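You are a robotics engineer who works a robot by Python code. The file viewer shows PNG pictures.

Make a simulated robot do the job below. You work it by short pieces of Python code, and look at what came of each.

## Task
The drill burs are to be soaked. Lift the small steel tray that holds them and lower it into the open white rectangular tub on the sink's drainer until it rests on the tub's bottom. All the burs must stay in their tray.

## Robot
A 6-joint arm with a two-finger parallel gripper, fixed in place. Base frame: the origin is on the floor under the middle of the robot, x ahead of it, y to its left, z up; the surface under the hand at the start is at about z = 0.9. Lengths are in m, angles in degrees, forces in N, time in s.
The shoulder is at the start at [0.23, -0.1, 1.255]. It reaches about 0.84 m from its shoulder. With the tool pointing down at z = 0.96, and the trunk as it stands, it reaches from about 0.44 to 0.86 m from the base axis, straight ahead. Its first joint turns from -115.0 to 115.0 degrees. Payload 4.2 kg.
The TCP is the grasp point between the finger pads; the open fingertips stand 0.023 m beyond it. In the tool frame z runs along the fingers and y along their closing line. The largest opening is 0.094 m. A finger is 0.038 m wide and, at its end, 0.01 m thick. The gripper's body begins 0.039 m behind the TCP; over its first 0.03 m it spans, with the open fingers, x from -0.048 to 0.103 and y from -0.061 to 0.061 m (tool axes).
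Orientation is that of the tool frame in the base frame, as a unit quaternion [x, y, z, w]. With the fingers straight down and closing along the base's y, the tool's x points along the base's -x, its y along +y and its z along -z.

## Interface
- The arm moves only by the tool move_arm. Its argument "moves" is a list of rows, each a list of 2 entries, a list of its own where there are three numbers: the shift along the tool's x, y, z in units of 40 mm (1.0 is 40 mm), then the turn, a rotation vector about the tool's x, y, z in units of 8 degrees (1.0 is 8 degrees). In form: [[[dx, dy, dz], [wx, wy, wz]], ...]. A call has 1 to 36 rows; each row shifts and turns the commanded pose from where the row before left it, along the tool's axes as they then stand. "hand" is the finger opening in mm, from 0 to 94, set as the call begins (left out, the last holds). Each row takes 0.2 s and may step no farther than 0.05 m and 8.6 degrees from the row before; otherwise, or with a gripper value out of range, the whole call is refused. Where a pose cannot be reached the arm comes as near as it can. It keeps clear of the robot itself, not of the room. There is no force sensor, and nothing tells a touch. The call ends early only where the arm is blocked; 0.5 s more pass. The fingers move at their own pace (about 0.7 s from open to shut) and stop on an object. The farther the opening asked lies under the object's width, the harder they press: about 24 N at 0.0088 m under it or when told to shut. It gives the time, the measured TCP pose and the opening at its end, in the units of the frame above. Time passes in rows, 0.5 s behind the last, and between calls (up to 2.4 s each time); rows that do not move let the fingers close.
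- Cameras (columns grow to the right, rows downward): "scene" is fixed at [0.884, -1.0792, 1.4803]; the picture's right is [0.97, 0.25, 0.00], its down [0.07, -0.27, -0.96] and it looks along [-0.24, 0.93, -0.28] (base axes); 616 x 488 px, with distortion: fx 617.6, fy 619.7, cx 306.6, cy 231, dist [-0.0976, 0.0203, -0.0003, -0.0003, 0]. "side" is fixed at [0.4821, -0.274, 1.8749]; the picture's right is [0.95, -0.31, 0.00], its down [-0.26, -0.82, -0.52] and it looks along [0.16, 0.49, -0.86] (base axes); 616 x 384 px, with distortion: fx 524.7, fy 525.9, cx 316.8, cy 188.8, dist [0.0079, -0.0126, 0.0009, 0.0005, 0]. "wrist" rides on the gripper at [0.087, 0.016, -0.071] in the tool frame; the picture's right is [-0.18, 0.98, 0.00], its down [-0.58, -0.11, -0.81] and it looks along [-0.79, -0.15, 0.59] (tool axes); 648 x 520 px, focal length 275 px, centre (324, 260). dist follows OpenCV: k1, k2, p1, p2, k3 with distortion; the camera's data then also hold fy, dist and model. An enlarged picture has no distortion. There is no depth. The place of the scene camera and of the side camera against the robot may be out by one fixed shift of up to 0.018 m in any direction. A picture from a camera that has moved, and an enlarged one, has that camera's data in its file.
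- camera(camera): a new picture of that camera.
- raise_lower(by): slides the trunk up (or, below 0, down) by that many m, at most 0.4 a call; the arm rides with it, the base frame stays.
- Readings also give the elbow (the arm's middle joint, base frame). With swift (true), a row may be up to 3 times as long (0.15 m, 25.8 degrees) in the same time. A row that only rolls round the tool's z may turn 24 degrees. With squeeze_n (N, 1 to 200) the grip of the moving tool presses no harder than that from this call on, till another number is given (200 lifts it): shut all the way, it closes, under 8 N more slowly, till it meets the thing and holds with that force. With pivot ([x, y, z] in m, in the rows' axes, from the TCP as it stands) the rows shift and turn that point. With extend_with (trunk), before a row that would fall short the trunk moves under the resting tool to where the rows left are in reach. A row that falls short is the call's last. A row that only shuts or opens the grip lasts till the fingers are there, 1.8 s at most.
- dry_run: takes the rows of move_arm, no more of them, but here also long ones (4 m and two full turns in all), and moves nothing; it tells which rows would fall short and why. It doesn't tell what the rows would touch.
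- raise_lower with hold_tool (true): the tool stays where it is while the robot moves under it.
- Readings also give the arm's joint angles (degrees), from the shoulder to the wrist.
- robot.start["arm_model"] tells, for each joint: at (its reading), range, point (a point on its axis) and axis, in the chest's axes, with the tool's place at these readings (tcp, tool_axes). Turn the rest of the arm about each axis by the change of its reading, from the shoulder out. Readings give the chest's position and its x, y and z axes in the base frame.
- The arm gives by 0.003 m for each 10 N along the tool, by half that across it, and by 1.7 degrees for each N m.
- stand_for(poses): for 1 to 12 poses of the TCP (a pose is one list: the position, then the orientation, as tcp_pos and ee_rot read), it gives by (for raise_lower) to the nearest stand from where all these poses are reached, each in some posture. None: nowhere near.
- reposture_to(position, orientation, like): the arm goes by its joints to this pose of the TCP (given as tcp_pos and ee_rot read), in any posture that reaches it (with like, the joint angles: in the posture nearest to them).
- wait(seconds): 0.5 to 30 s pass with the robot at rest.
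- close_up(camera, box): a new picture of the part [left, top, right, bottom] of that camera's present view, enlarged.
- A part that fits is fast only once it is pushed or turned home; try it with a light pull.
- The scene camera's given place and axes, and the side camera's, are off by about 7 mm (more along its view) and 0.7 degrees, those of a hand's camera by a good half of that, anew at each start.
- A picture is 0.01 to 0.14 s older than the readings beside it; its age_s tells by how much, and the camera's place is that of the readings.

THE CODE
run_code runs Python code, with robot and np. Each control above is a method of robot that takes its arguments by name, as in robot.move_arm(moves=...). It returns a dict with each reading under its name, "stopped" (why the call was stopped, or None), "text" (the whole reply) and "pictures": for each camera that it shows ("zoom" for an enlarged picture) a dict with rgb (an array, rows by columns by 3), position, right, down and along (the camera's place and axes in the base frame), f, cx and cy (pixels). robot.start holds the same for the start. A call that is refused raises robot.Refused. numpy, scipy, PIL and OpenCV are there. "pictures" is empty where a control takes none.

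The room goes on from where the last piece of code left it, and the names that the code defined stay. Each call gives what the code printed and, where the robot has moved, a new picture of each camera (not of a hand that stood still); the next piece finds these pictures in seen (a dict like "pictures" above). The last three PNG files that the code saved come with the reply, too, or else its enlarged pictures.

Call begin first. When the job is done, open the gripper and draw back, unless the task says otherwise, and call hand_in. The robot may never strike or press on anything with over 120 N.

Request:
begin()

```text
The code runs in /workdir/runs/start0.
t: 0.0
tcp_pos: [0.5069, -0.3279, 1.3187]
ee_rot: [0.0, 1.0, 0.0, -0.001]
gripper_width: 0.0936
joint angles: [39.5, 4.5, 0.0, 111.8, 0.0, 63.7, -39.5]
elbow: [0.2773, -0.1415, 1.6002]
trunk travel left (down, up): [-0.85, 0.14]
chest position: [0.2303, -0.0005, 1.2543]
chest axes: [[1.0, -0.0002, 0.0], [0.0002, 1.0, 0.0001], [0.0, -0.0001, 1.0]]
at 0 s; pictures: scene, wrist, side
```

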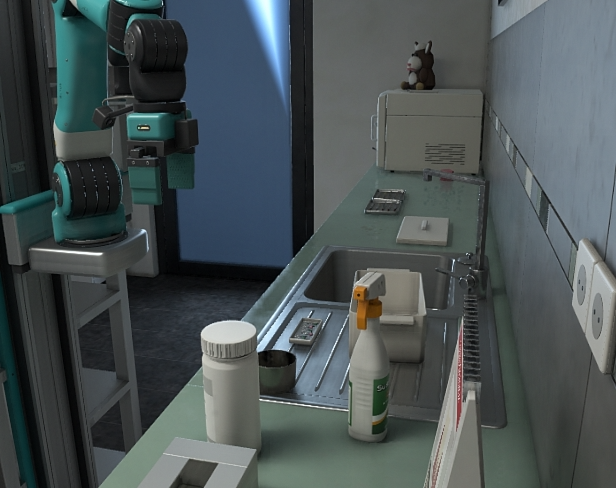

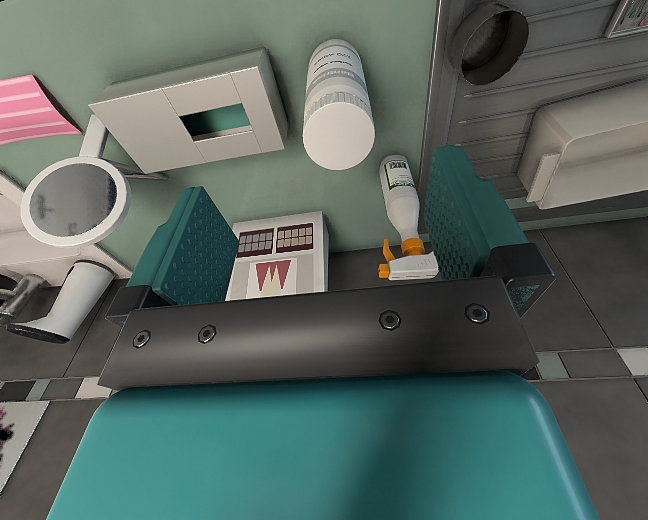

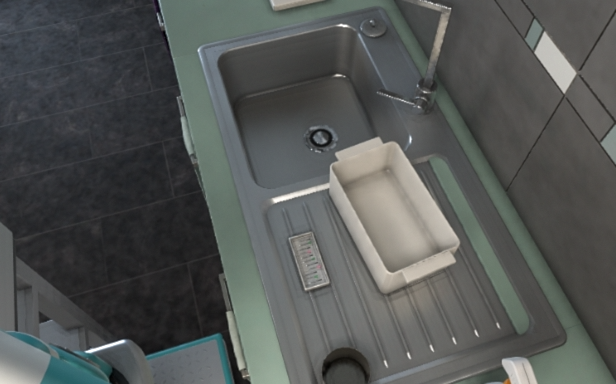

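```python
print(robot.start.keys())
print(robot.start['arm_model'])
for k,v in robot.start['pictures'].items():
    print(k,{a:b for a,b in v.items() if a!='rgb'})
from PIL import Image
r=robot.close_up(camera='side',box=[270,215,350,305]); z1=r['pictures']['zoom']; print(r['text'])
Image.fromarray(z1['rgb']).save('a.png')
r=robot.close_up(camera='side',box=[270,120,480,310]); z2=r['pictures']['zoom']
Image.fromarray(z2['rgb']).save('b.png')
r=robot.close_up(camera='scene',box=[270,250,440,390]); z3=r['pictures']['zoom']
Image.fromarray(z3['rgb']).save('c.png')
for z in (z1,z2,z3): print({a:b for a,b in z.items() if a!='rgb'}, z['rgb'].shape)
```

```text
dict_keys(['stopped', 'text', 't', 'tcp_pos', 'ee_rot', 'gripper_width', 'joint angles', 'elbow', 'trunk travel left (down, up)', 'chest position', 'chest axes', 'pictures', 'arm_model'])
{'at': [39.51, 4.48, 0.0, 111.81, -0.01, 63.71, -39.49], 'range': [[-112.0, 112.0], [-18.0, 155.0], [0.0, 0.0], [2.0, 147.0], [-84.0, 84.0], [-115.0, 115.0], [-172.0, 172.0]], 'point': [[0.0, -0.0999, -0.0999], [-0.0001, -0.0999, 0.0001], [0.0063, -0.1051, 0.1047], [0.0491, -0.1404, 0.346], [0.2236, -0.2843, 0.275], [0.2762, -0.3276, 0.2413], [0.2762, -0.3276, 0.1713]], 'axis': [[0.0, -0.0001, -1.0], [0.6362, 0.7715, 0.0], [0.0, 0.0, 0.0], [0.6362, 0.7715, 0.0], [-0.3417, 0.2817, -0.8966], [0.6361, 0.7716, 0.0], [0.0001, -0.0001, -1.0]], 'slides': [False, False, False, False, False, False, False], 'tcp': [0.2762, -0.3276, 0.0643], 'tool_axes': [[-1.0, 0.0002, -0.0001], [0.0002, 1.0, -0.0001], [0.0001, -0.0001, -1.0]]}
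scene {'position': array([ 0.884 , -1.0792,  1.4803]), 'right': array([0.9686, 0.2485, 0.    ]), 'down': array([ 0.0705, -0.2748, -0.9589]), 'along': array([-0.2383,  0.9288, -0.2837]), 'f': 617.6, 'cx': 306.6, 'cy': 231.0, 'fy': 619.7, 'dist': array([-0.0976,  0.0203, -0.0003, -0.0003,  0.    ]), 'model': 'radial', 'age_s': 0.025}
wrist {'position': array([ 0.4196, -0.3127,  1.3908]), 'right': array([ 1.837e-01,  9.830e-01, -1.000e-04]), 'down': array([ 0.5824, -0.1087,  0.8056]), 'along': array([ 0.7918, -0.148 , -0.5924]), 'f': 275.3, 'cx': 324.0, 'cy': 260.0, 'age_s': 0.04}
side {'position': array([ 0.4821, -0.274 ,  1.8749]), 'right': array([ 0.952 , -0.3062,  0.    ]), 'down': array([-0.2623, -0.8155, -0.5159]), 'along': array([ 0.1579,  0.4911, -0.8567]), 'f': 524.7, 'cx': 316.8, 'cy': 188.8, 'fy': 525.9, 'dist': array([ 0.0079, -0.0126,  0.0009,  0.0005,  0.    ]), 'model': 'radial', 'age_s': 0.027}
4.29 times; it has an f, cx and cy of its own
{'position': array([ 0.4821, -0.274 ,  1.8749]), 'right': array([ 0.952 , -0.3062,  0.    ]), 'down': array([-0.2623, -0.8155, -0.5159]), 'along': array([ 0.1579,  0.4911, -0.8567]), 'f': 2251.8, 'cx': 337.0, 'cy': -112.3, 'age_s': 0.027} (385, 616, 3)
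{'position': array([ 0.4821, -0.274 ,  1.8749]), 'right': array([ 0.952 , -0.3062,  0.    ]), 'down': array([-0.2623, -0.8155, -0.5159]), 'along': array([ 0.1579,  0.4911, -0.8567]), 'f': 1066.0, 'cx': 189.9, 'cy': 139.5, 'age_s': 0.027} (385, 616, 3)
{'position': array([ 0.884 , -1.0792,  1.4803]), 'right': array([0.9686, 0.2485, 0.    ]), 'down': array([ 0.0705, -0.2748, -0.9589]), 'along': array([-0.2383,  0.9288, -0.2837]), 'f': 2130.7, 'cx': 138.6, 'cy': -65.3, 'age_s': 0.025} (488, 616, 3)
at 0 s; pictures: a.png, b.png, c.png
```

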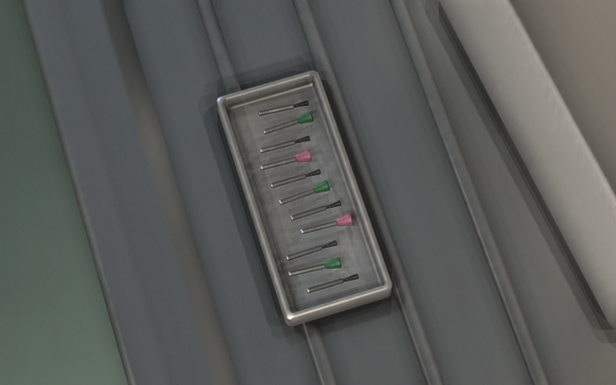

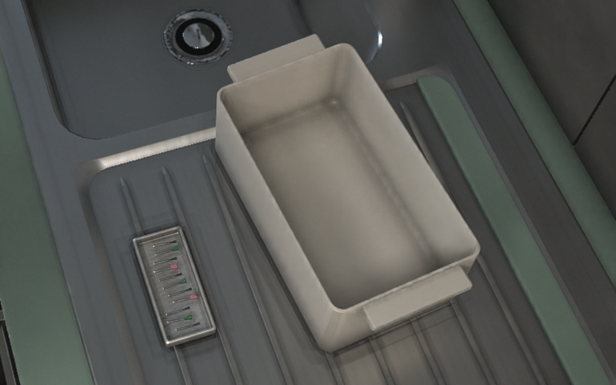

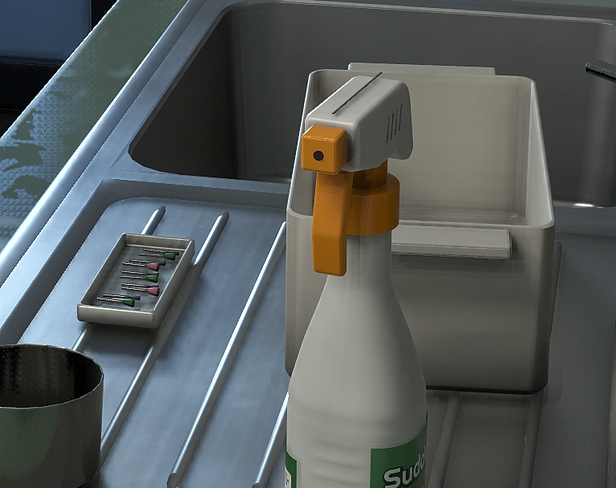

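```python
def ray(c,u,v):
    d=np.array(c['along'])+np.array(c['right'])*(u-c['cx'])/c['f']+np.array(c['down'])*(v-c['cy'])/c.get('fy',c['f'])
    return np.array(c['position']),d/np.linalg.norm(d)
def tri(*obs):
    A=np.zeros((3,3));b=np.zeros(3);rs=[]
    for c,u,v in obs:
        p,d=ray(c,u,v);M=np.eye(3)-np.outer(d,d);A+=M;b+=M@p;rs.append((M,p))
    x=np.linalg.solve(A,b)
    return x,[round(float(np.linalg.norm(M@(x-p))),4) for M,p in rs]
def onz(c,u,v,z):
    p,d=ray(c,u,v);return p+d*(z-p[2])/d[2]
def proj(c,P):
    q=np.array(P)-c['position'];z=q@c['along']
    return np.array([c['cx']+c['f']*(q@c['right'])/z,c['cy']+c.get('fy',c['f'])*(q@c['down'])/z])
np.set_printoptions(precision=4,suppress=True)
for a,b in zip([(218,97),(317,70),(393,290),(287,321)],[(123,234),(194,239),(156,315),(78,306)]):
    print('tray',tri((z1,*a),(z3,*b)))
for a,b in zip([(216,88),(352,42),(481,255),(335,314)],[(308,70),(535,77),(555,226),(287,213)]):
    print('tub',tri((z2,*a),(z3,*b)))
```

```text
tray (array([0.5606, 0.1904, 0.888 ]), [0.0133, 0.0133])
tray (array([0.6099, 0.1879, 0.8915]), [0.0134, 0.0134])
tray (array([0.6111, 0.0709, 0.892 ]), [0.0113, 0.0113])
tray (array([0.5609, 0.0721, 0.8908]), [0.0109, 0.0109])
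tub (array([0.6721, 0.2744, 0.9879]), [0.0174, 0.0174])
tub (array([0.8213, 0.2825, 0.9941]), [0.0155, 0.0155])
tub (array([0.8463, 0.0292, 0.9966]), [0.01, 0.01])
tub (array([0.7001, 0.0172, 0.9931]), [0.0114, 0.0114])
at 0 s; pictures: none, as the robot has not moved
```

```python
from scipy.spatial.transform import Rotation as Rot
state={'p':np.array(robot.start['tcp_pos']),'R':Rot.from_quat(robot.start['ee_rot'])}
R0=Rot.from_matrix(np.array([[-1,0,0],[0,1,0],[0,0,-1]]).T)
def ori(yaw,tilt=0):
    return Rot.from_euler('z',yaw,degrees=True)*R0*Rot.from_euler('y',tilt,degrees=True)
def rows_to(p,R,step=0.03,astep=6,p0=None,Rs=None,smooth=False):
    p0=state['p'] if p0 is None else p0; Rs=state['R'] if Rs is None else Rs
    p=np.array(p,float)
    rv=(Rs.inv()*R).as_rotvec()
    n=max(1,int(np.ceil(max(np.linalg.norm(p-p0)/step,np.degrees(np.linalg.norm(rv))/astep)*(1.57 if smooth else 1))))
    s=np.linspace(0,1,n+1)
    if smooth: s=(1-np.cos(np.pi*s))/2
    rows=[]
    for i in range(n):
        Rc=Rs*Rot.from_rotvec(rv*s[i]); ds=s[i+1]-s[i]
        rows.append([(Rc.inv().apply((p-p0)*ds)/0.04).tolist(),(np.degrees(rv*ds)/8).tolist()])
    return rows
def upd(r):
    state['p']=np.array(r['tcp_pos']);state['R']=Rot.from_quat(r['ee_rot']);state['r']=r
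def show(r):
    R=Rot.from_quat(r['ee_rot'])
    print('t',r['t'],'p',r['tcp_pos'],'eul',(R*R0.inv()).as_euler('xyz',degrees=True).round(2),'w',r['gripper_width'],'stop',r['stopped'],'j',r['joint angles'],'chest',r['chest position'])
def go(p,R,step=0.03,astep=6,smooth=False,**kw):
    rows=rows_to(p,R,step,astep,smooth=smooth)
    for i in range(0,len(rows),36):
        r=robot.move_arm(moves=rows[i:i+36],**kw);upd(r)
        if r['stopped']: print(r['text']);break
    show(r);return r
rows=rows_to([0.60,0.05,1.28],ori(90))
print(robot.dry_run(moves=rows)['text'])
r=go([0.60,0.05,1.28],ori(90))
print(r['text'])
```

```text
every row is in reach
t 3.7 p [0.5999, 0.0506, 1.2788] eul [-0.16  0.32 89.76] w 0.0936 stop None j [-22.6, 13.5, 0.0, 108.1, 0.7, 58.4, -67.8] chest [0.2302, -0.0005, 1.2543]
t: 3.7
tcp_pos: [0.5999, 0.0506, 1.2788]
ee_rot: [-0.706, 0.709, -0.003, -0.001]
gripper_width: 0.0936
joint angles: [-22.6, 13.5, 0.0, 108.1, 0.7, 58.4, -67.8]
elbow: [0.3398, -0.0527, 1.5878]
joints allow a turn about the tool's z of: [240.0, -100.0]
trunk travel left (down, up): [-0.85, 0.14]
chest position: [0.2302, -0.0005, 1.2543]
chest axes: [[1.0, -0.0001, 0.0], [0.0001, 1.0, 0.0001], [0.0, -0.0001, 1.0]]
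at 4 s; pictures: scene, wrist, side
```

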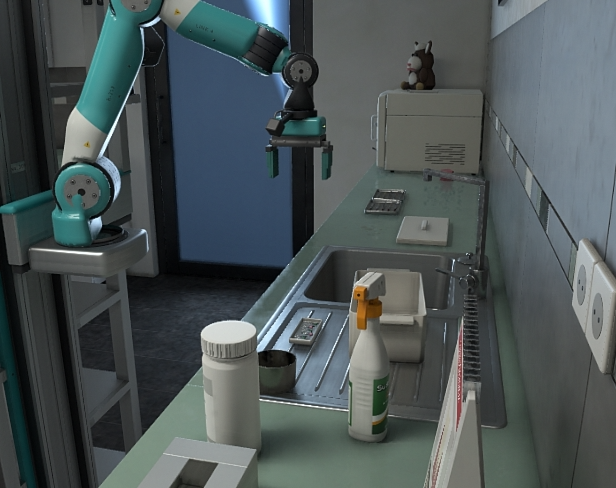

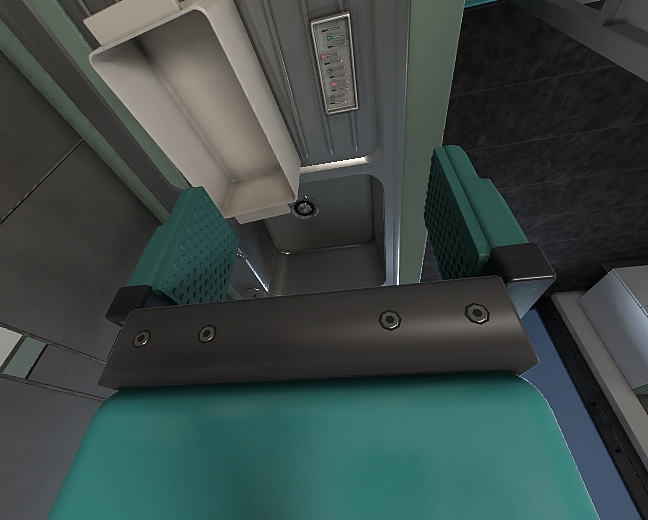

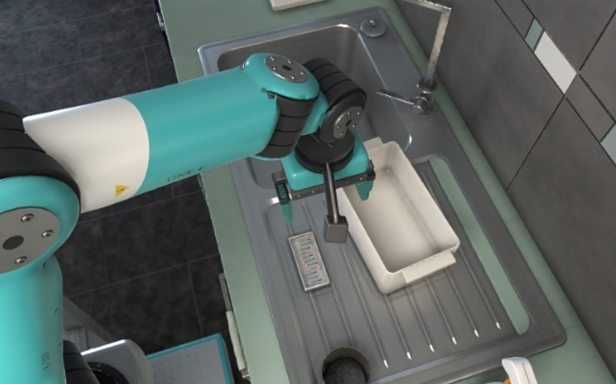

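```python
V={}
def cu(cam,box,name=None,fn=None):
    z=robot.close_up(camera=cam,box=box)['pictures']['zoom']
    if name: V[name]=z
    Image.fromarray(z['rgb']).save((fn or name or 'z')+'.png');return z
V['w1']=seen['wrist']
cu('scene',[240,70,360,190],'g1')
cu('wrist',[270,0,410,125],'t1')
cu('wrist',[70,0,350,230],'b1')
print({a:b for a,b in V['w1'].items() if a!='rgb'})
```

```text
{'position': array([ 0.5847, -0.0349,  1.351 ]), 'right': array([-0.9822,  0.1877, -0.0037]), 'down': array([0.1089, 0.5852, 0.8036]), 'along': array([ 0.1531,  0.7889, -0.5951]), 'f': 275.3, 'cx': 324.0, 'cy': 260.0, 'age_s': 0.023}
at 4 s; pictures: g1.png, t1.png, b1.png
```

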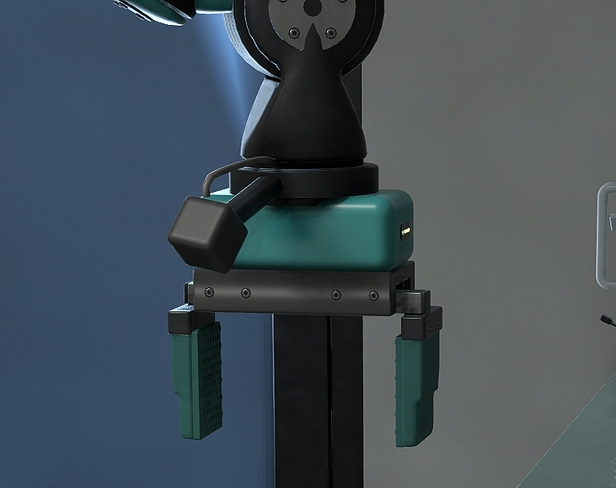

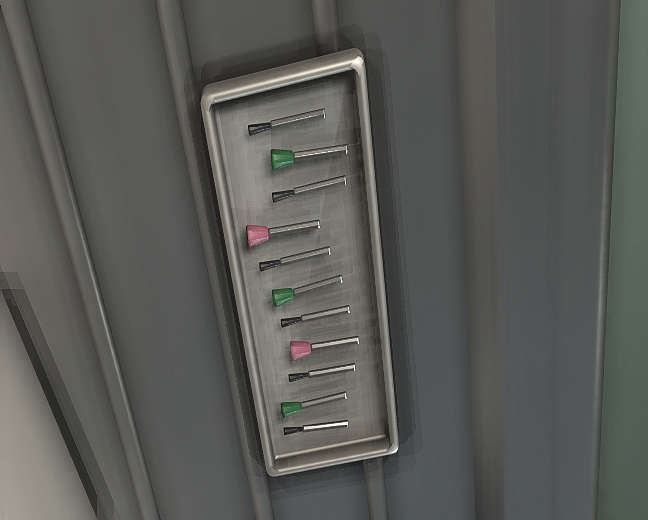

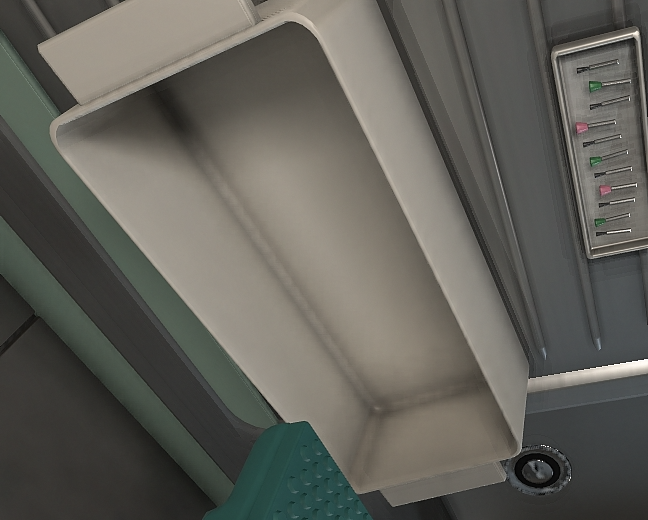

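```python
r=go([0.76,0.03,1.25],ori(90))
V['w2']=robot.camera(camera='wrist')['pictures']['wrist']
cu('wrist',[380,0,540,128],'t2')
cu('wrist',[170,0,470,240],'b2')
```

```text
t 5.4 p [0.7596, 0.0282, 1.2509] eul [ 0.32 -0.32 90.24] w 0.0936 stop None j [-13.5, 37.9, 0.0, 73.7, -1.0, 68.6, -75.9] chest [0.2302, -0.0003, 1.2544]
at 5 s; pictures: scene, wrist, side, t2.png, b2.png
```

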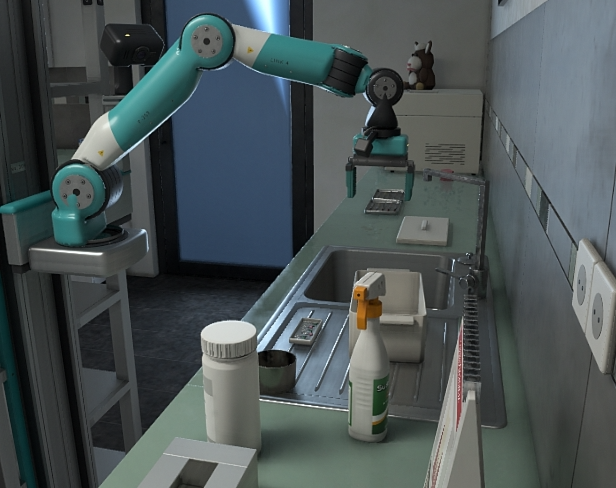

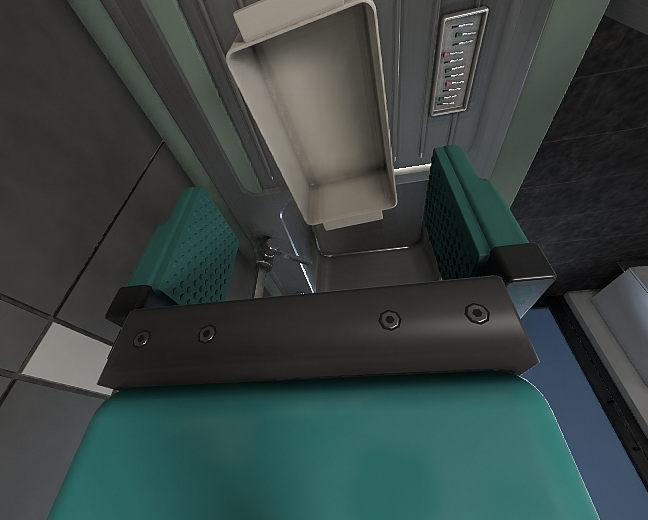

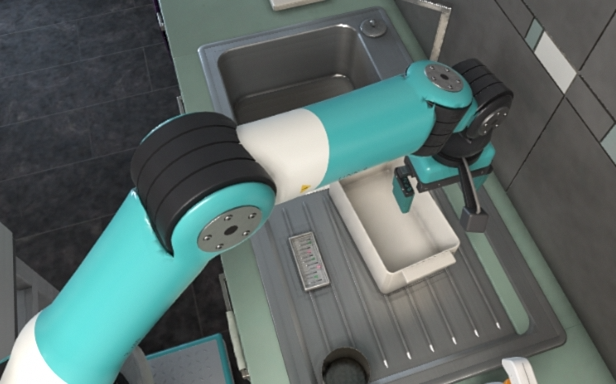

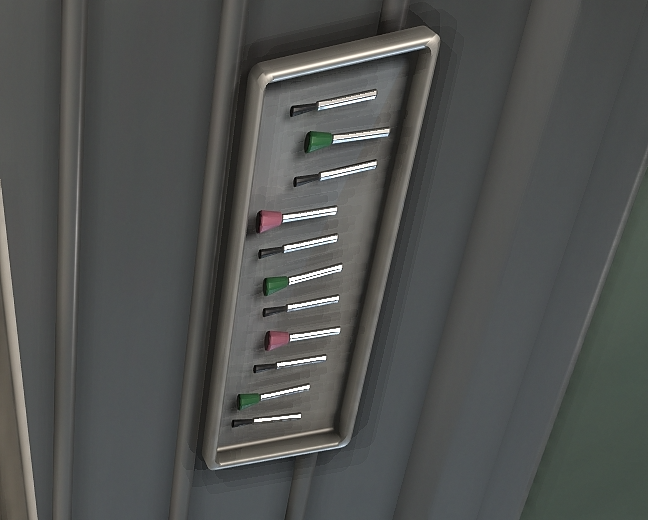

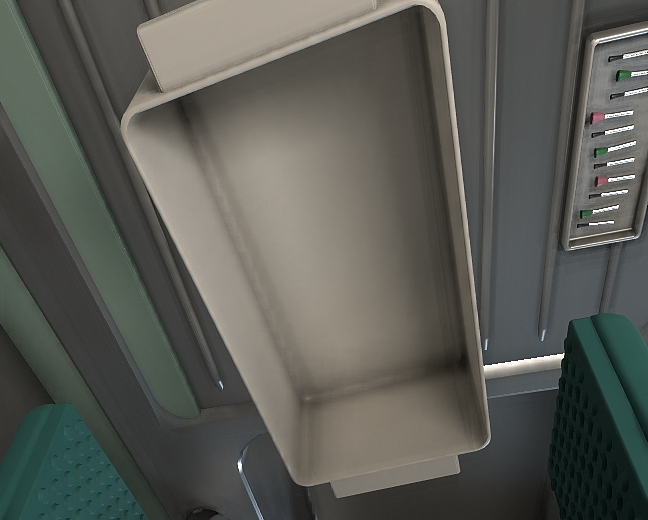

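```python
print('green1',tri((V['t1'],282,158),(V['t2'],318,141)))
print('pink1',tri((V['t1'],257,235),(V['t2'],269,220)))
print('green3',tri((V['t1'],290,409),(V['t2'],248,401)))
for a,b in zip([(206,92),(358,53),(394,450),(271,471)],[(256,69),(433,33),(346,441),(209,465)]):
    print('tray',tri((V['t1'],*a),(V['t2'],*b)))
print('handle near +x',tri((V['b1'],38,45),(V['b2'],137,27)))
print('handle far +x',tri((V['b1'],393,506),(V['b2'],336,497)))
print('handle far -x',tri((V['b1'],506,481),(V['b2'],459,473)))
print('tub near +x',tri((V['b1'],53,128),(V['b2'],124,122)))
print('tub far -x',tri((V['b1'],518,453),(V['b2'],486,445)))
print('tub bottom far +x',tri((V['b1'],377,409),(V['b2'],307,400)))
r=go([0.60,0.06,1.25],ori(90))
r=go([0.59,0.08,1.05],ori(90))
V['w3']=robot.camera(camera='wrist')['pictures']['wrist']
c=proj(V['w3'],[0.585,0.13,0.89]);print(c)
cu('wrist',[c[0]-110,max(0,c[1]-100),c[0]+110,c[1]+90],'t3')
```

```text
green1 (array([0.6004, 0.0797, 0.904 ]), [0.0008, 0.0008])
pink1 (array([0.6118, 0.0976, 0.9052]), [0.001, 0.001])
green3 (array([0.61  , 0.1521, 0.9059]), [0.0009, 0.0009])
tray (array([0.6205, 0.0601, 0.9005]), [0.001, 0.001])
tray (array([0.5741, 0.0591, 0.9056]), [0.0006, 0.0006])
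tray (array([0.5742, 0.1715, 0.9092]), [0.0013, 0.0013])
tray (array([0.6207, 0.1724, 0.9062]), [0.0008, 0.0008])
handle near +x (array([ 0.834 , -0.0046,  0.9987]), [0.001, 0.001])
handle far +x (array([0.8038, 0.2936, 0.9987]), [0.0011, 0.0011])
handle far -x (array([0.7061, 0.2832, 0.9995]), [0.001, 0.001])
tub near +x (array([0.854 , 0.0239, 0.999 ]), [0.0002, 0.0002])
tub far -x (array([0.6875, 0.2523, 1.0055]), [0.0014, 0.0014])
tub bottom far +x (array([0.8232, 0.2647, 0.9082]), [0.0005, 0.0005])
t 7.0 p [0.601, 0.0617, 1.249] eul [-0.57  0.24 89.67] w 0.0936 stop None j [-23.8, 16.2, 0.0, 110.2, 0.7, 53.2, -66.4] chest [0.2304, -0.0004, 1.2543]
t 8.9 p [0.5884, 0.0799, 1.0516] eul [ 0.32 -0.16 90.08] w 0.0936 stop None j [-26.6, 39.5, 0.0, 118.3, -0.4, 22.5, -63.4] chest [0.2302, -0.0003, 1.2544]
[335.2607 139.9499]
at 9 s; pictures: scene, wrist, side, t3.png
```

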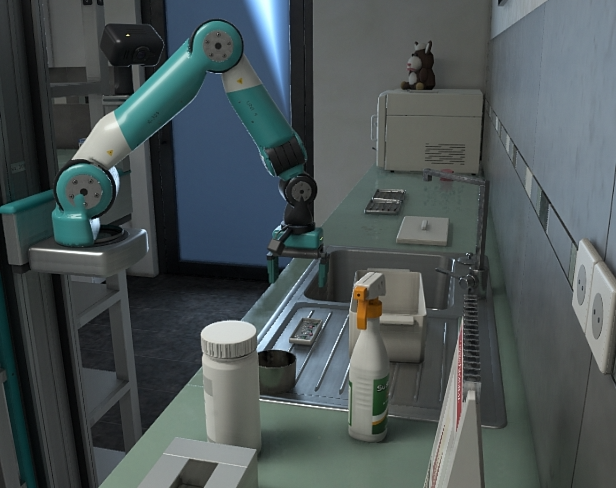

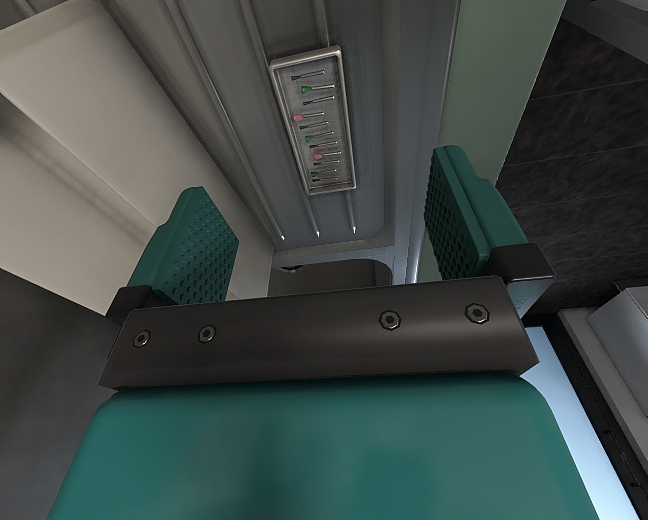

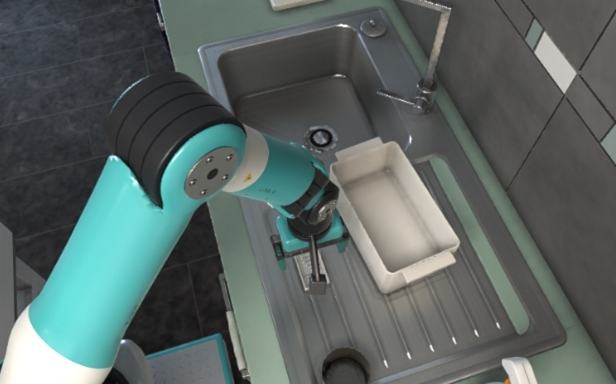

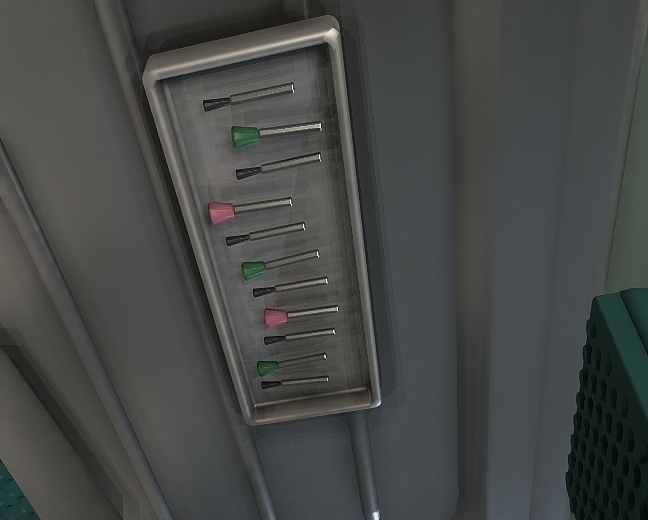

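```python
poses={'1':([0.5999, 0.0506, 1.2788],)}
r=go([0.54,0.116,1.07],ori(0))
V['w4']=robot.camera(camera='wrist')['pictures']['wrist']
c=proj(V['w4'],[0.597,0.116,0.905]);print(c)
cu('wrist',[c[0]-110,max(0,c[1]-90),c[0]+110,c[1]+86],'t4')
r=go([0.597,0.17,1.07],ori(-90))
V['w5']=robot.camera(camera='wrist')['pictures']['wrist']
c=proj(V['w5'],[0.597,0.116,0.905]);print(c)
cu('wrist',[c[0]-110,max(0,c[1]-90),c[0]+110,c[1]+86],'t5')
Image.fromarray(V['w4']['rgb']).save('w4.png')
```

```text
t 12.4 p [0.5395, 0.116, 1.0699] eul [ 0.11 -0.46  0.23] w 0.0936 stop None j [-35.2, 34.7, 0.0, 123.6, 0.2, 21.4, 34.9] chest [0.2302, -0.0004, 1.2543]
[334.7688 144.1321]
t 16.1 p [0.5987, 0.1719, 1.069] eul [ -0.65  -0.   -90.32] w 0.0936 stop None j [-36.2, 42.4, 0.0, 105.4, -0.5, 32.7, 126.7] chest [0.2302, -0.0003, 1.2543]
[336.4976 144.6491]
at 16 s; pictures: scene, wrist, side, t4.png, t5.png, w4.png
```

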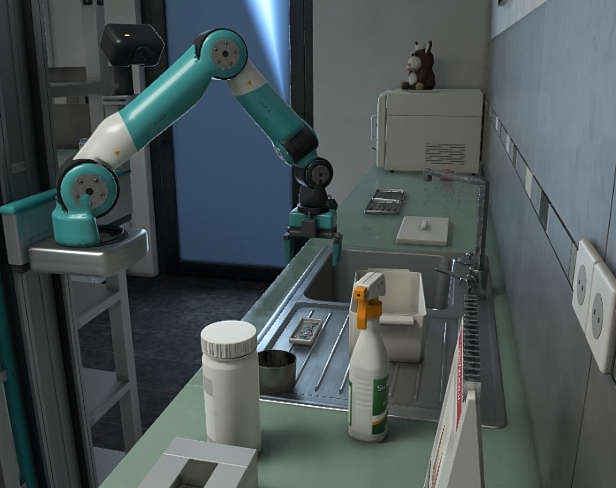

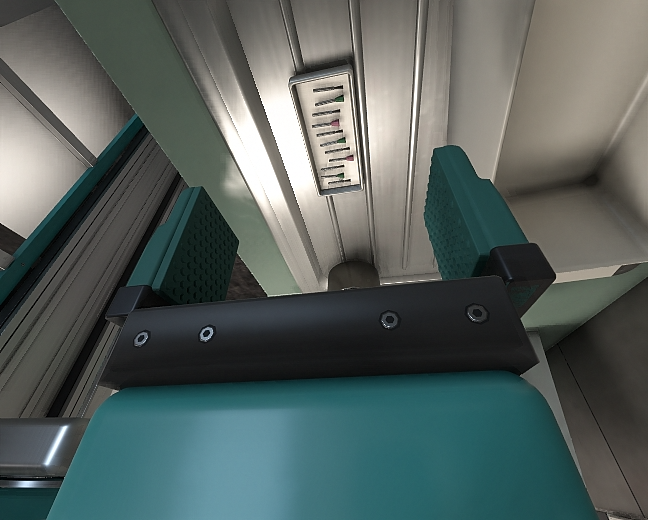

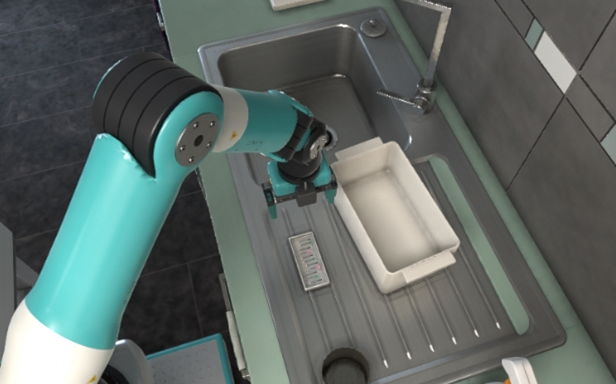

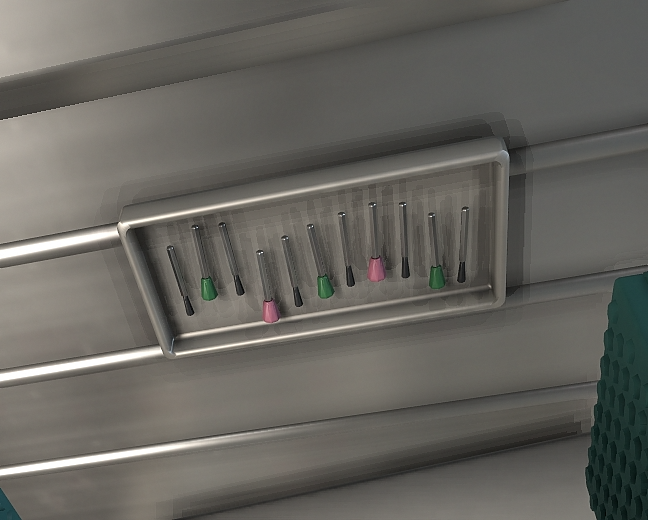

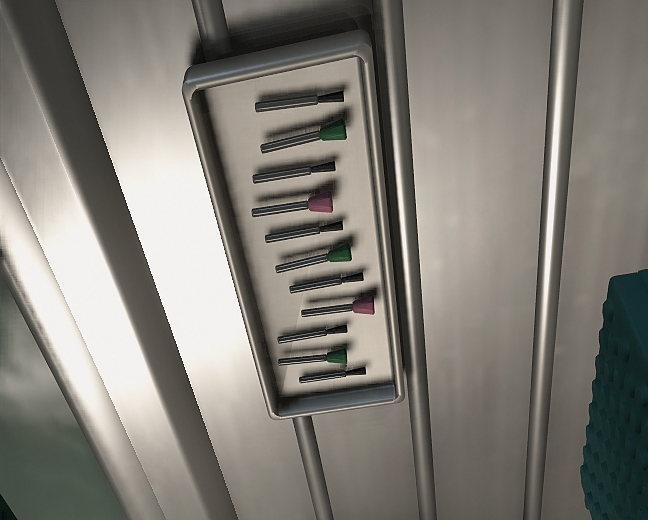

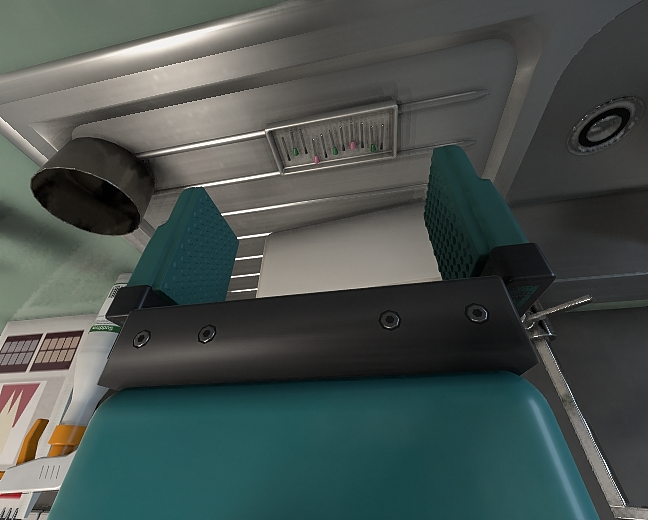

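```python
from scipy.optimize import least_squares
names=['g1','p1','g2','p2','g3','A','B','C','D']
O={'t1':[(282,158),(257,235),(283,297),(301,350),(290,409),(208,97),(358,59),(393,449),(272,470)],
't2':[(318,141),(269,220),(276,286),(277,340),(248,401),(258,73),(433,38),(345,440),(210,464)],
't3':[(245,136),(221,212),(253,270),(275,317),(268,368),(151,76),(333,35),(376,403),(250,420)],
't4':[(208,289),(270,310),(325,287),(376,269),(436,277),(170,354),(123,226),(503,155),(500,303)],
't5':[(337,357),(363,304),(340,254),(320,203),(333,130),(399,399),(275,414),(189,88),(365,48)]}
obs=[(k,n,uv) for k in O for n,uv in zip(names,O[k])]
obs+=[('b1','h1',(38,45)),('b2','h1',(137,27)),('b1','h2',(393,506)),('b2','h2',(336,497)),('b1','h3',(506,481)),('b2','h3',(459,473))]
def corr(c,x):
    M=np.array([c['right'],c['down'],c['along']]).T
    M2=M@Rot.from_rotvec(x[3:6]).as_matrix()
    d=dict(c);d['position']=np.array(c['position'])+M@x[:3];d['right'],d['down'],d['along']=M2.T
    return d
def BA(obs):
    ns=sorted({n for _,n,_ in obs})
    P0=[tri(*[(V[k],*uv) for k,m,uv in obs if m==n])[0] for n in ns]
    def res(x):
        P=dict(zip(ns,x[6:].reshape(-1,3)))
        r=[(proj(corr(V[k],x),P[n])-uv)/V[k]['f']*275/0.6 for k,n,uv in obs]
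        return np.concatenate(r+[x[:3]/0.003,x[3:6]/0.007])
    s=least_squares(res,np.r_[np.zeros(6),np.ravel(P0)])
    cov=np.linalg.inv(s.jac.T@s.jac);sd=np.sqrt(np.diag(cov))
    print('mount',s.x[:3],np.degrees(s.x[3:6]),'sd',sd[:3],np.degrees(sd[3:6]),'rms',np.sqrt(np.mean(s.fun**2)))
    for n,p,p0,e in zip(ns,s.x[6:].reshape(-1,3),P0,sd[6:].reshape(-1,3)): print(n,p,'raw',p0,'sd',e)
    return s.x[:6],dict(zip(ns,s.x[6:].reshape(-1,3)))
mx,P=BA(obs)
```

```text
mount [ 0.002   0.0031 -0.0004] [ 0.3467 -0.2996  0.5287] sd [0.0004 0.0024 0.0019] [0.0775 0.0951 0.0748] rms 0.8645504331354531
A [0.6171 0.0604 0.9088] raw [0.6189 0.0599 0.9059] sd [0.0003 0.0003 0.003 ]
B [0.5711 0.0609 0.9087] raw [0.5727 0.0602 0.9057] sd [0.0003 0.0003 0.003 ]
C [0.5724 0.1725 0.9093] raw [0.5727 0.1722 0.9064] sd [0.0003 0.0003 0.003 ]
D [0.6188 0.1722 0.9085] raw [0.6192 0.1722 0.9057] sd [0.0003 0.0003 0.003 ]
g1 [0.5976 0.0798 0.9061] raw [0.599  0.0794 0.9034] sd [0.0003 0.0003 0.003 ]
g2 [0.6042 0.1172 0.9061] raw [0.6051 0.117  0.9035] sd [0.0003 0.0003 0.003 ]
g3 [0.6078 0.1531 0.9057] raw [0.6084 0.1529 0.903 ] sd [0.0003 0.0003 0.003 ]
h1 [ 0.8313 -0.0061  0.9996] raw [ 0.834  -0.0046  0.9987] sd [0.001  0.0007 0.0036]
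h2 [0.8035 0.2919 0.9992] raw [0.8038 0.2936 0.9987] sd [0.0015 0.0034 0.0044]
h3 [0.7058 0.2828 1.0003] raw [0.7061 0.2832 0.9995] sd [0.0009 0.003  0.0042]
p1 [0.6091 0.0981 0.9058] raw [0.6103 0.0978 0.9031] sd [0.0003 0.0003 0.003 ]
p2 [0.601  0.1342 0.9063] raw [0.6017 0.134  0.9036] sd [0.0003 0.0003 0.003 ]
at 16 s; pictures: none, as the robot has not moved
```

```python
r=go([0.53,0.116,1.07],ori(0))
r=go([0.53,0.116,1.0],ori(0,-22))
V['w6']=robot.camera(camera='wrist')['pictures']['wrist']
c=proj(V['w6'],[0.595,0.116,0.905]);print(c)
cu('wrist',[c[0]-120,max(0,c[1]-90),c[0]+120,max(0,c[1]-90)+192],'t6')
r=go([0.56,0.116,1.07],ori(45,0))
r=go([0.59,0.14,1.04],ori(90,35))
V['w7']=robot.camera(camera='wrist')['pictures']['wrist']
c=proj(V['w7'],[0.595,0.116,0.905]);print(c)
cu('wrist',[c[0]-110,max(0,c[1]-90),c[0]+110,c[1]+86],'t7')
```

```text
t 19.7 p [0.5299, 0.1166, 1.0701] eul [ 0.34 -0.23  0.34] w 0.0936 stop None j [-35.8, 33.9, 0.0, 125.6, 0.0, 20.2, 35.4] chest [0.2302, -0.0003, 1.2543]
t 20.8 p [0.5317, 0.1143, 1.0011] eul [ -0.41 -21.56   0.31] w 0.0936 stop None j [-46.3, 46.2, 0.0, 133.0, 16.3, -13.8, 47.8] chest [0.2302, -0.0003, 1.2544]
[334.688  146.7576]
t 23.0 p [0.5559, 0.115, 1.0696] eul [ 0.08 -0.41 45.03] w 0.0936 stop None j [-33.4, 35.8, 0.0, 120.9, -0.1, 22.9, -11.5] chest [0.2302, -0.0004, 1.2543]
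t 25.4 p [0.589, 0.1408, 1.0395] eul [ 0.16 35.31 89.71] w 0.0936 stop None j [-49.0, 56.7, 0.0, 92.3, 38.6, 52.7, -67.5] chest [0.2302, -0.0002, 1.2543]
[330.4464 179.9402]
at 25 s; pictures: scene, wrist, side, t6.png, t7.png
```

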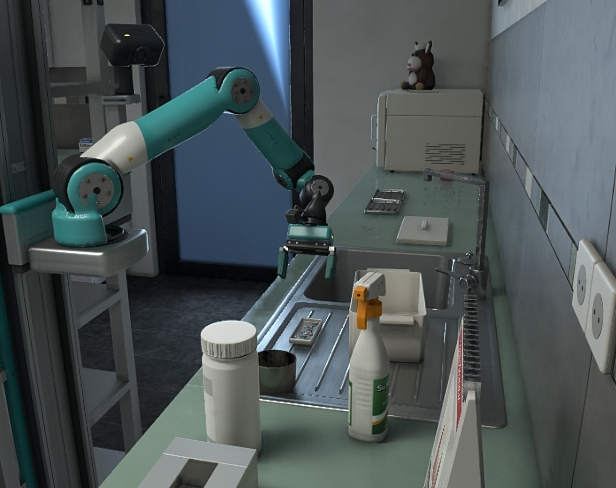

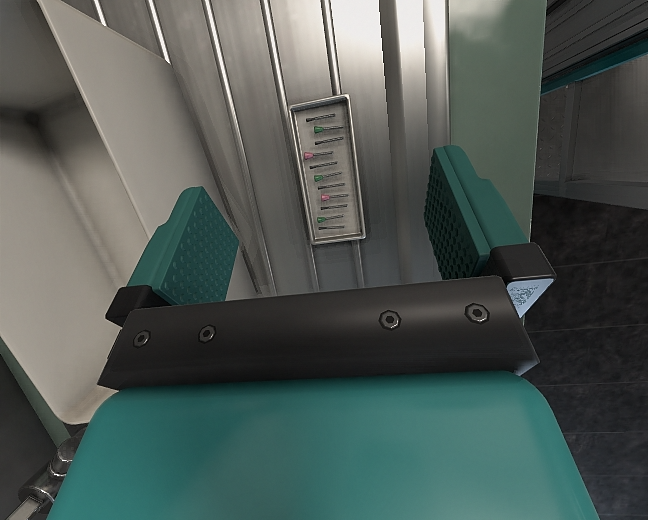

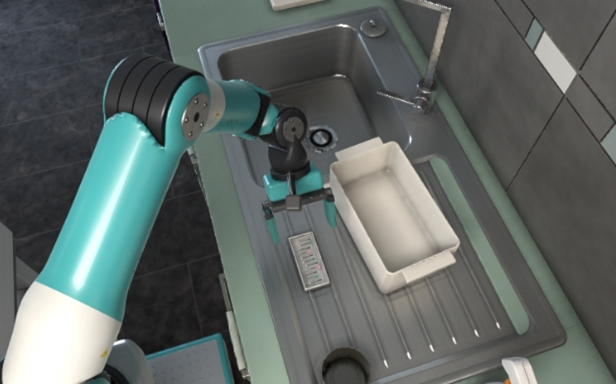

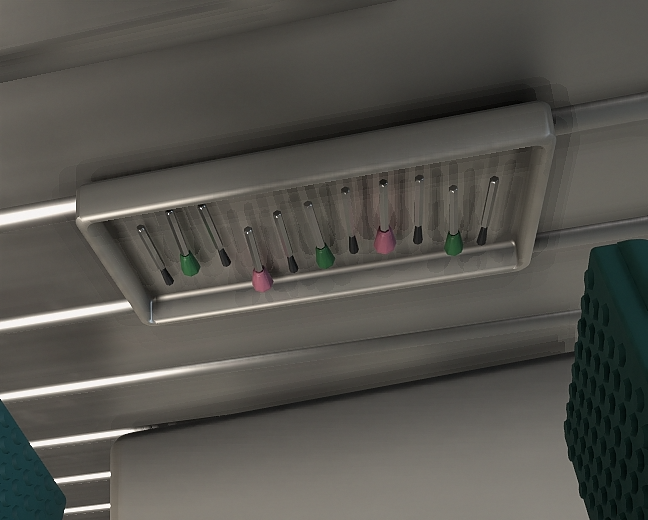

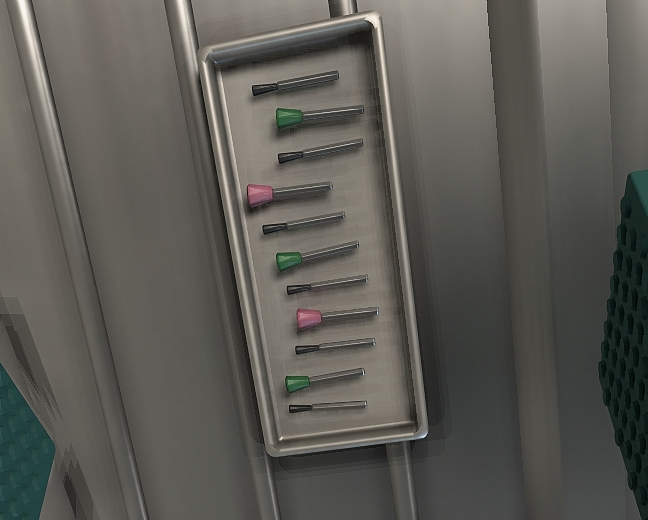

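```python
O['t6']=[(189,264),(261,280),(325,257),(385,241),(454,243),(150,321),(83,219),(548,137),(524,266)]
O['t7']=[(289,117),(260,194),(288,261),(309,319),(297,383),(205,54),(376,18),(422,433),(273,451)]
obs+=[(k,n,uv) for k in ('t6','t7') for n,uv in zip(names,O[k])]
mx,P=BA(obs)
def C(k): return corr(V[k],mx)
def onx(c,u,v,x):
    p,d=ray(c,u,v);return p+d*(x-p[0])/d[0]
def ony(c,u,v,y):
    p,d=ray(c,u,v);return p+d*(y-p[1])/d[1]
# bottom edge of near wall in t6
print('bottom edge',onx(C('t6'),310,142,0.5705), 'rim inner',onx(C('t6'),310,184,0.573))
# rib lines: intersect planes
def plane(c,a,b):
    p,d1=ray(c,*a);_,d2=ray(c,*b);n=np.cross(d1,d2);n/=np.linalg.norm(n);return n,n@p
def line_at_y(pls,y):
    A=np.array([[n[0],n[2]] for n,_ in pls]);b=np.array([d-n[1]*y for n,d in pls]);return np.linalg.lstsq(A,b,rcond=None)[0]
rib1=[plane(C('t6'),(0,219),(648,108)),plane(C('t7'),(342,5),(405,515)),plane(C('t4'),(0,256),(648,136)),plane(C('t5'),(207,5),(322,515))]
rib2=[plane(C('t6'),(0,326),(600,229)),plane(C('t7'),(178,5),(272,515)),plane(C('t4'),(0,378),(610,279)),plane(C('t5'),(388,5),(427,515))]
for y in (0.05,0.18): print(y,line_at_y(rib1,y),line_at_y(rib2,y))
# fingers in wrist image
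Rw=state['R'];c=C('w7')
for s in (-1,1):
  for x in (-0.019,0,0.019):
    print(s,x,proj(c,state['p']+Rw.apply([x,s*0.0468,0.023])))
cu('wrist',[400,130,570,300],'fr');cu('wrist',[100,170,270,330],'fl')
```

```text
mount [ 0.0028  0.0069 -0.0028] [ 0.6031 -0.5373  0.5815] sd [0.0003 0.0003 0.0008] [0.071  0.0813 0.0695] rms 1.1678006334777729
A [0.6169 0.0599 0.9103] raw [0.6188 0.0592 0.9057] sd [0.0003 0.0003 0.0005]
B [0.5705 0.0605 0.91  ] raw [0.5724 0.0594 0.9054] sd [0.0002 0.0003 0.0005]
C [0.5722 0.1727 0.9102] raw [0.5726 0.1715 0.9055] sd [0.0003 0.0003 0.0005]
D [0.619  0.1721 0.9104] raw [0.6192 0.1714 0.9055] sd [0.0003 0.0003 0.0005]
g1 [0.5973 0.0793 0.9076] raw [0.5988 0.0785 0.9032] sd [0.0003 0.0003 0.0005]
g2 [0.6042 0.1169 0.9076] raw [0.6051 0.1161 0.9031] sd [0.0003 0.0002 0.0005]
g3 [0.6079 0.1528 0.9073] raw [0.6084 0.152  0.9027] sd [0.0003 0.0003 0.0005]
h1 [ 0.8305 -0.0079  1.0051] raw [ 0.834  -0.0046  0.9987] sd [0.001  0.0006 0.0021]
h2 [0.8042 0.2898 1.0027] raw [0.8038 0.2936 0.9987] sd [0.0015 0.0033 0.0035]
h3 [0.7066 0.2814 1.0034] raw [0.7061 0.2832 0.9995] sd [0.0009 0.003  0.0032]
p1 [0.609  0.0975 0.9078] raw [0.6102 0.0969 0.9032] sd [0.0003 0.0002 0.0005]
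p2 [0.6009 0.134  0.908 ] raw [0.6017 0.1331 0.9033] sd [0.0003 0.0002 0.0005]
bottom edge [0.5705 0.1186 0.8991] rim inner [0.573  0.1174 0.9089]
0.05 [0.5786 0.8982] [0.6243 0.898 ]
0.18 [0.5807 0.8992] [0.6258 0.8981]
-1 -0.019 [246.8557 242.7139]
-1 0 [231.069 218.561]
-1 0.019 [211.4657 188.5689]
1 -0.019 [421.2893 218.697 ]
1 0 [424.6746 188.7663]
1 0.019 [428.9893 150.6187]
at 25 s; pictures: fr.png, fl.png
```

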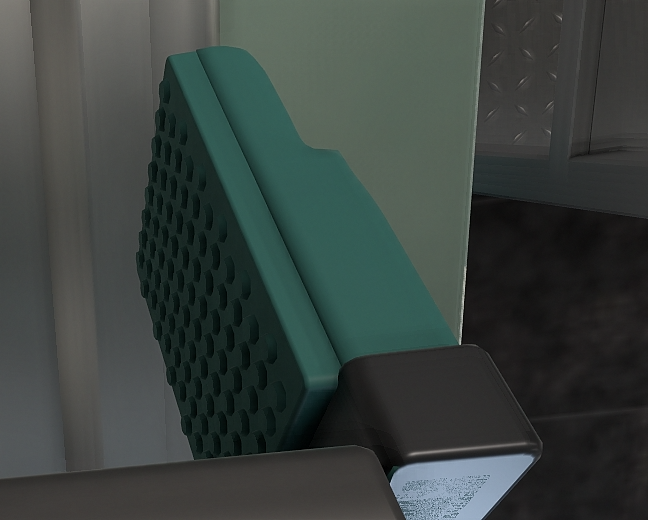

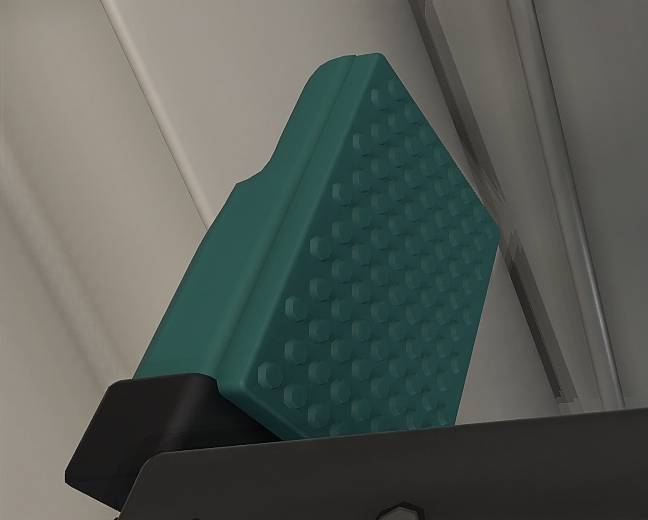

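```python
r=go([0.5946,0.1163,1.04],ori(89.1))
r=go([0.5946,0.1163,0.97],ori(89.1),step=0.02,hand=94)
cu('wrist',[180,110,480,290],'f94'); print(r['gripper_width']); V['f94']['w']=r['gripper_width'];V['f94']['tcp']=(state['p'].copy(),state['R'])
r=robot.move_arm(moves=[[[0,0,0],[0,0,0]]]*4,hand=20);upd(r);show(r)
cu('wrist',[180,110,480,290],'f20');V['f20']['w']=r['gripper_width'];V['f20']['tcp']=(state['p'].copy(),state['R'])
r=robot.move_arm(moves=[[[0,0,0],[0,0,0]]]*4,hand=70);upd(r);show(r)
cu('scene',[255,270,355,360],'s1')
```

```text
t 27.0 p [0.5967, 0.1152, 1.0402] eul [-0.49  0.16 89.19] w 0.0936 stop None j [-30.7, 43.0, 0.0, 113.2, 0.3, 23.4, -58.8] chest [0.2302, -0.0002, 1.2543]
t 28.3 p [0.5947, 0.1169, 0.972] eul [ 0.08 -0.24 89.35] w 0.0936 stop None j [-30.7, 53.2, 0.0, 110.5, -0.3, 16.3, -58.6] chest [0.2303, -0.0003, 1.2544]
0.0936
t 29.6 p [0.594, 0.1173, 0.9713] eul [ 0.16 -0.16 89.19] w 0.0205 stop None j [-30.6, 53.2, 0.0, 110.5, -0.3, 16.3, -58.7] chest [0.2303, -0.0003, 1.2543]
t 31.0 p [0.5941, 0.1173, 0.9711] eul [ 0.16 -0.32 89.19] w 0.0699 stop None j [-30.6, 53.2, 0.0, 110.5, -0.3, 16.3, -58.7] chest [0.2303, -0.0003, 1.2543]
at 31 s; pictures: scene, wrist, side, f94.png, f20.png, s1.png
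```

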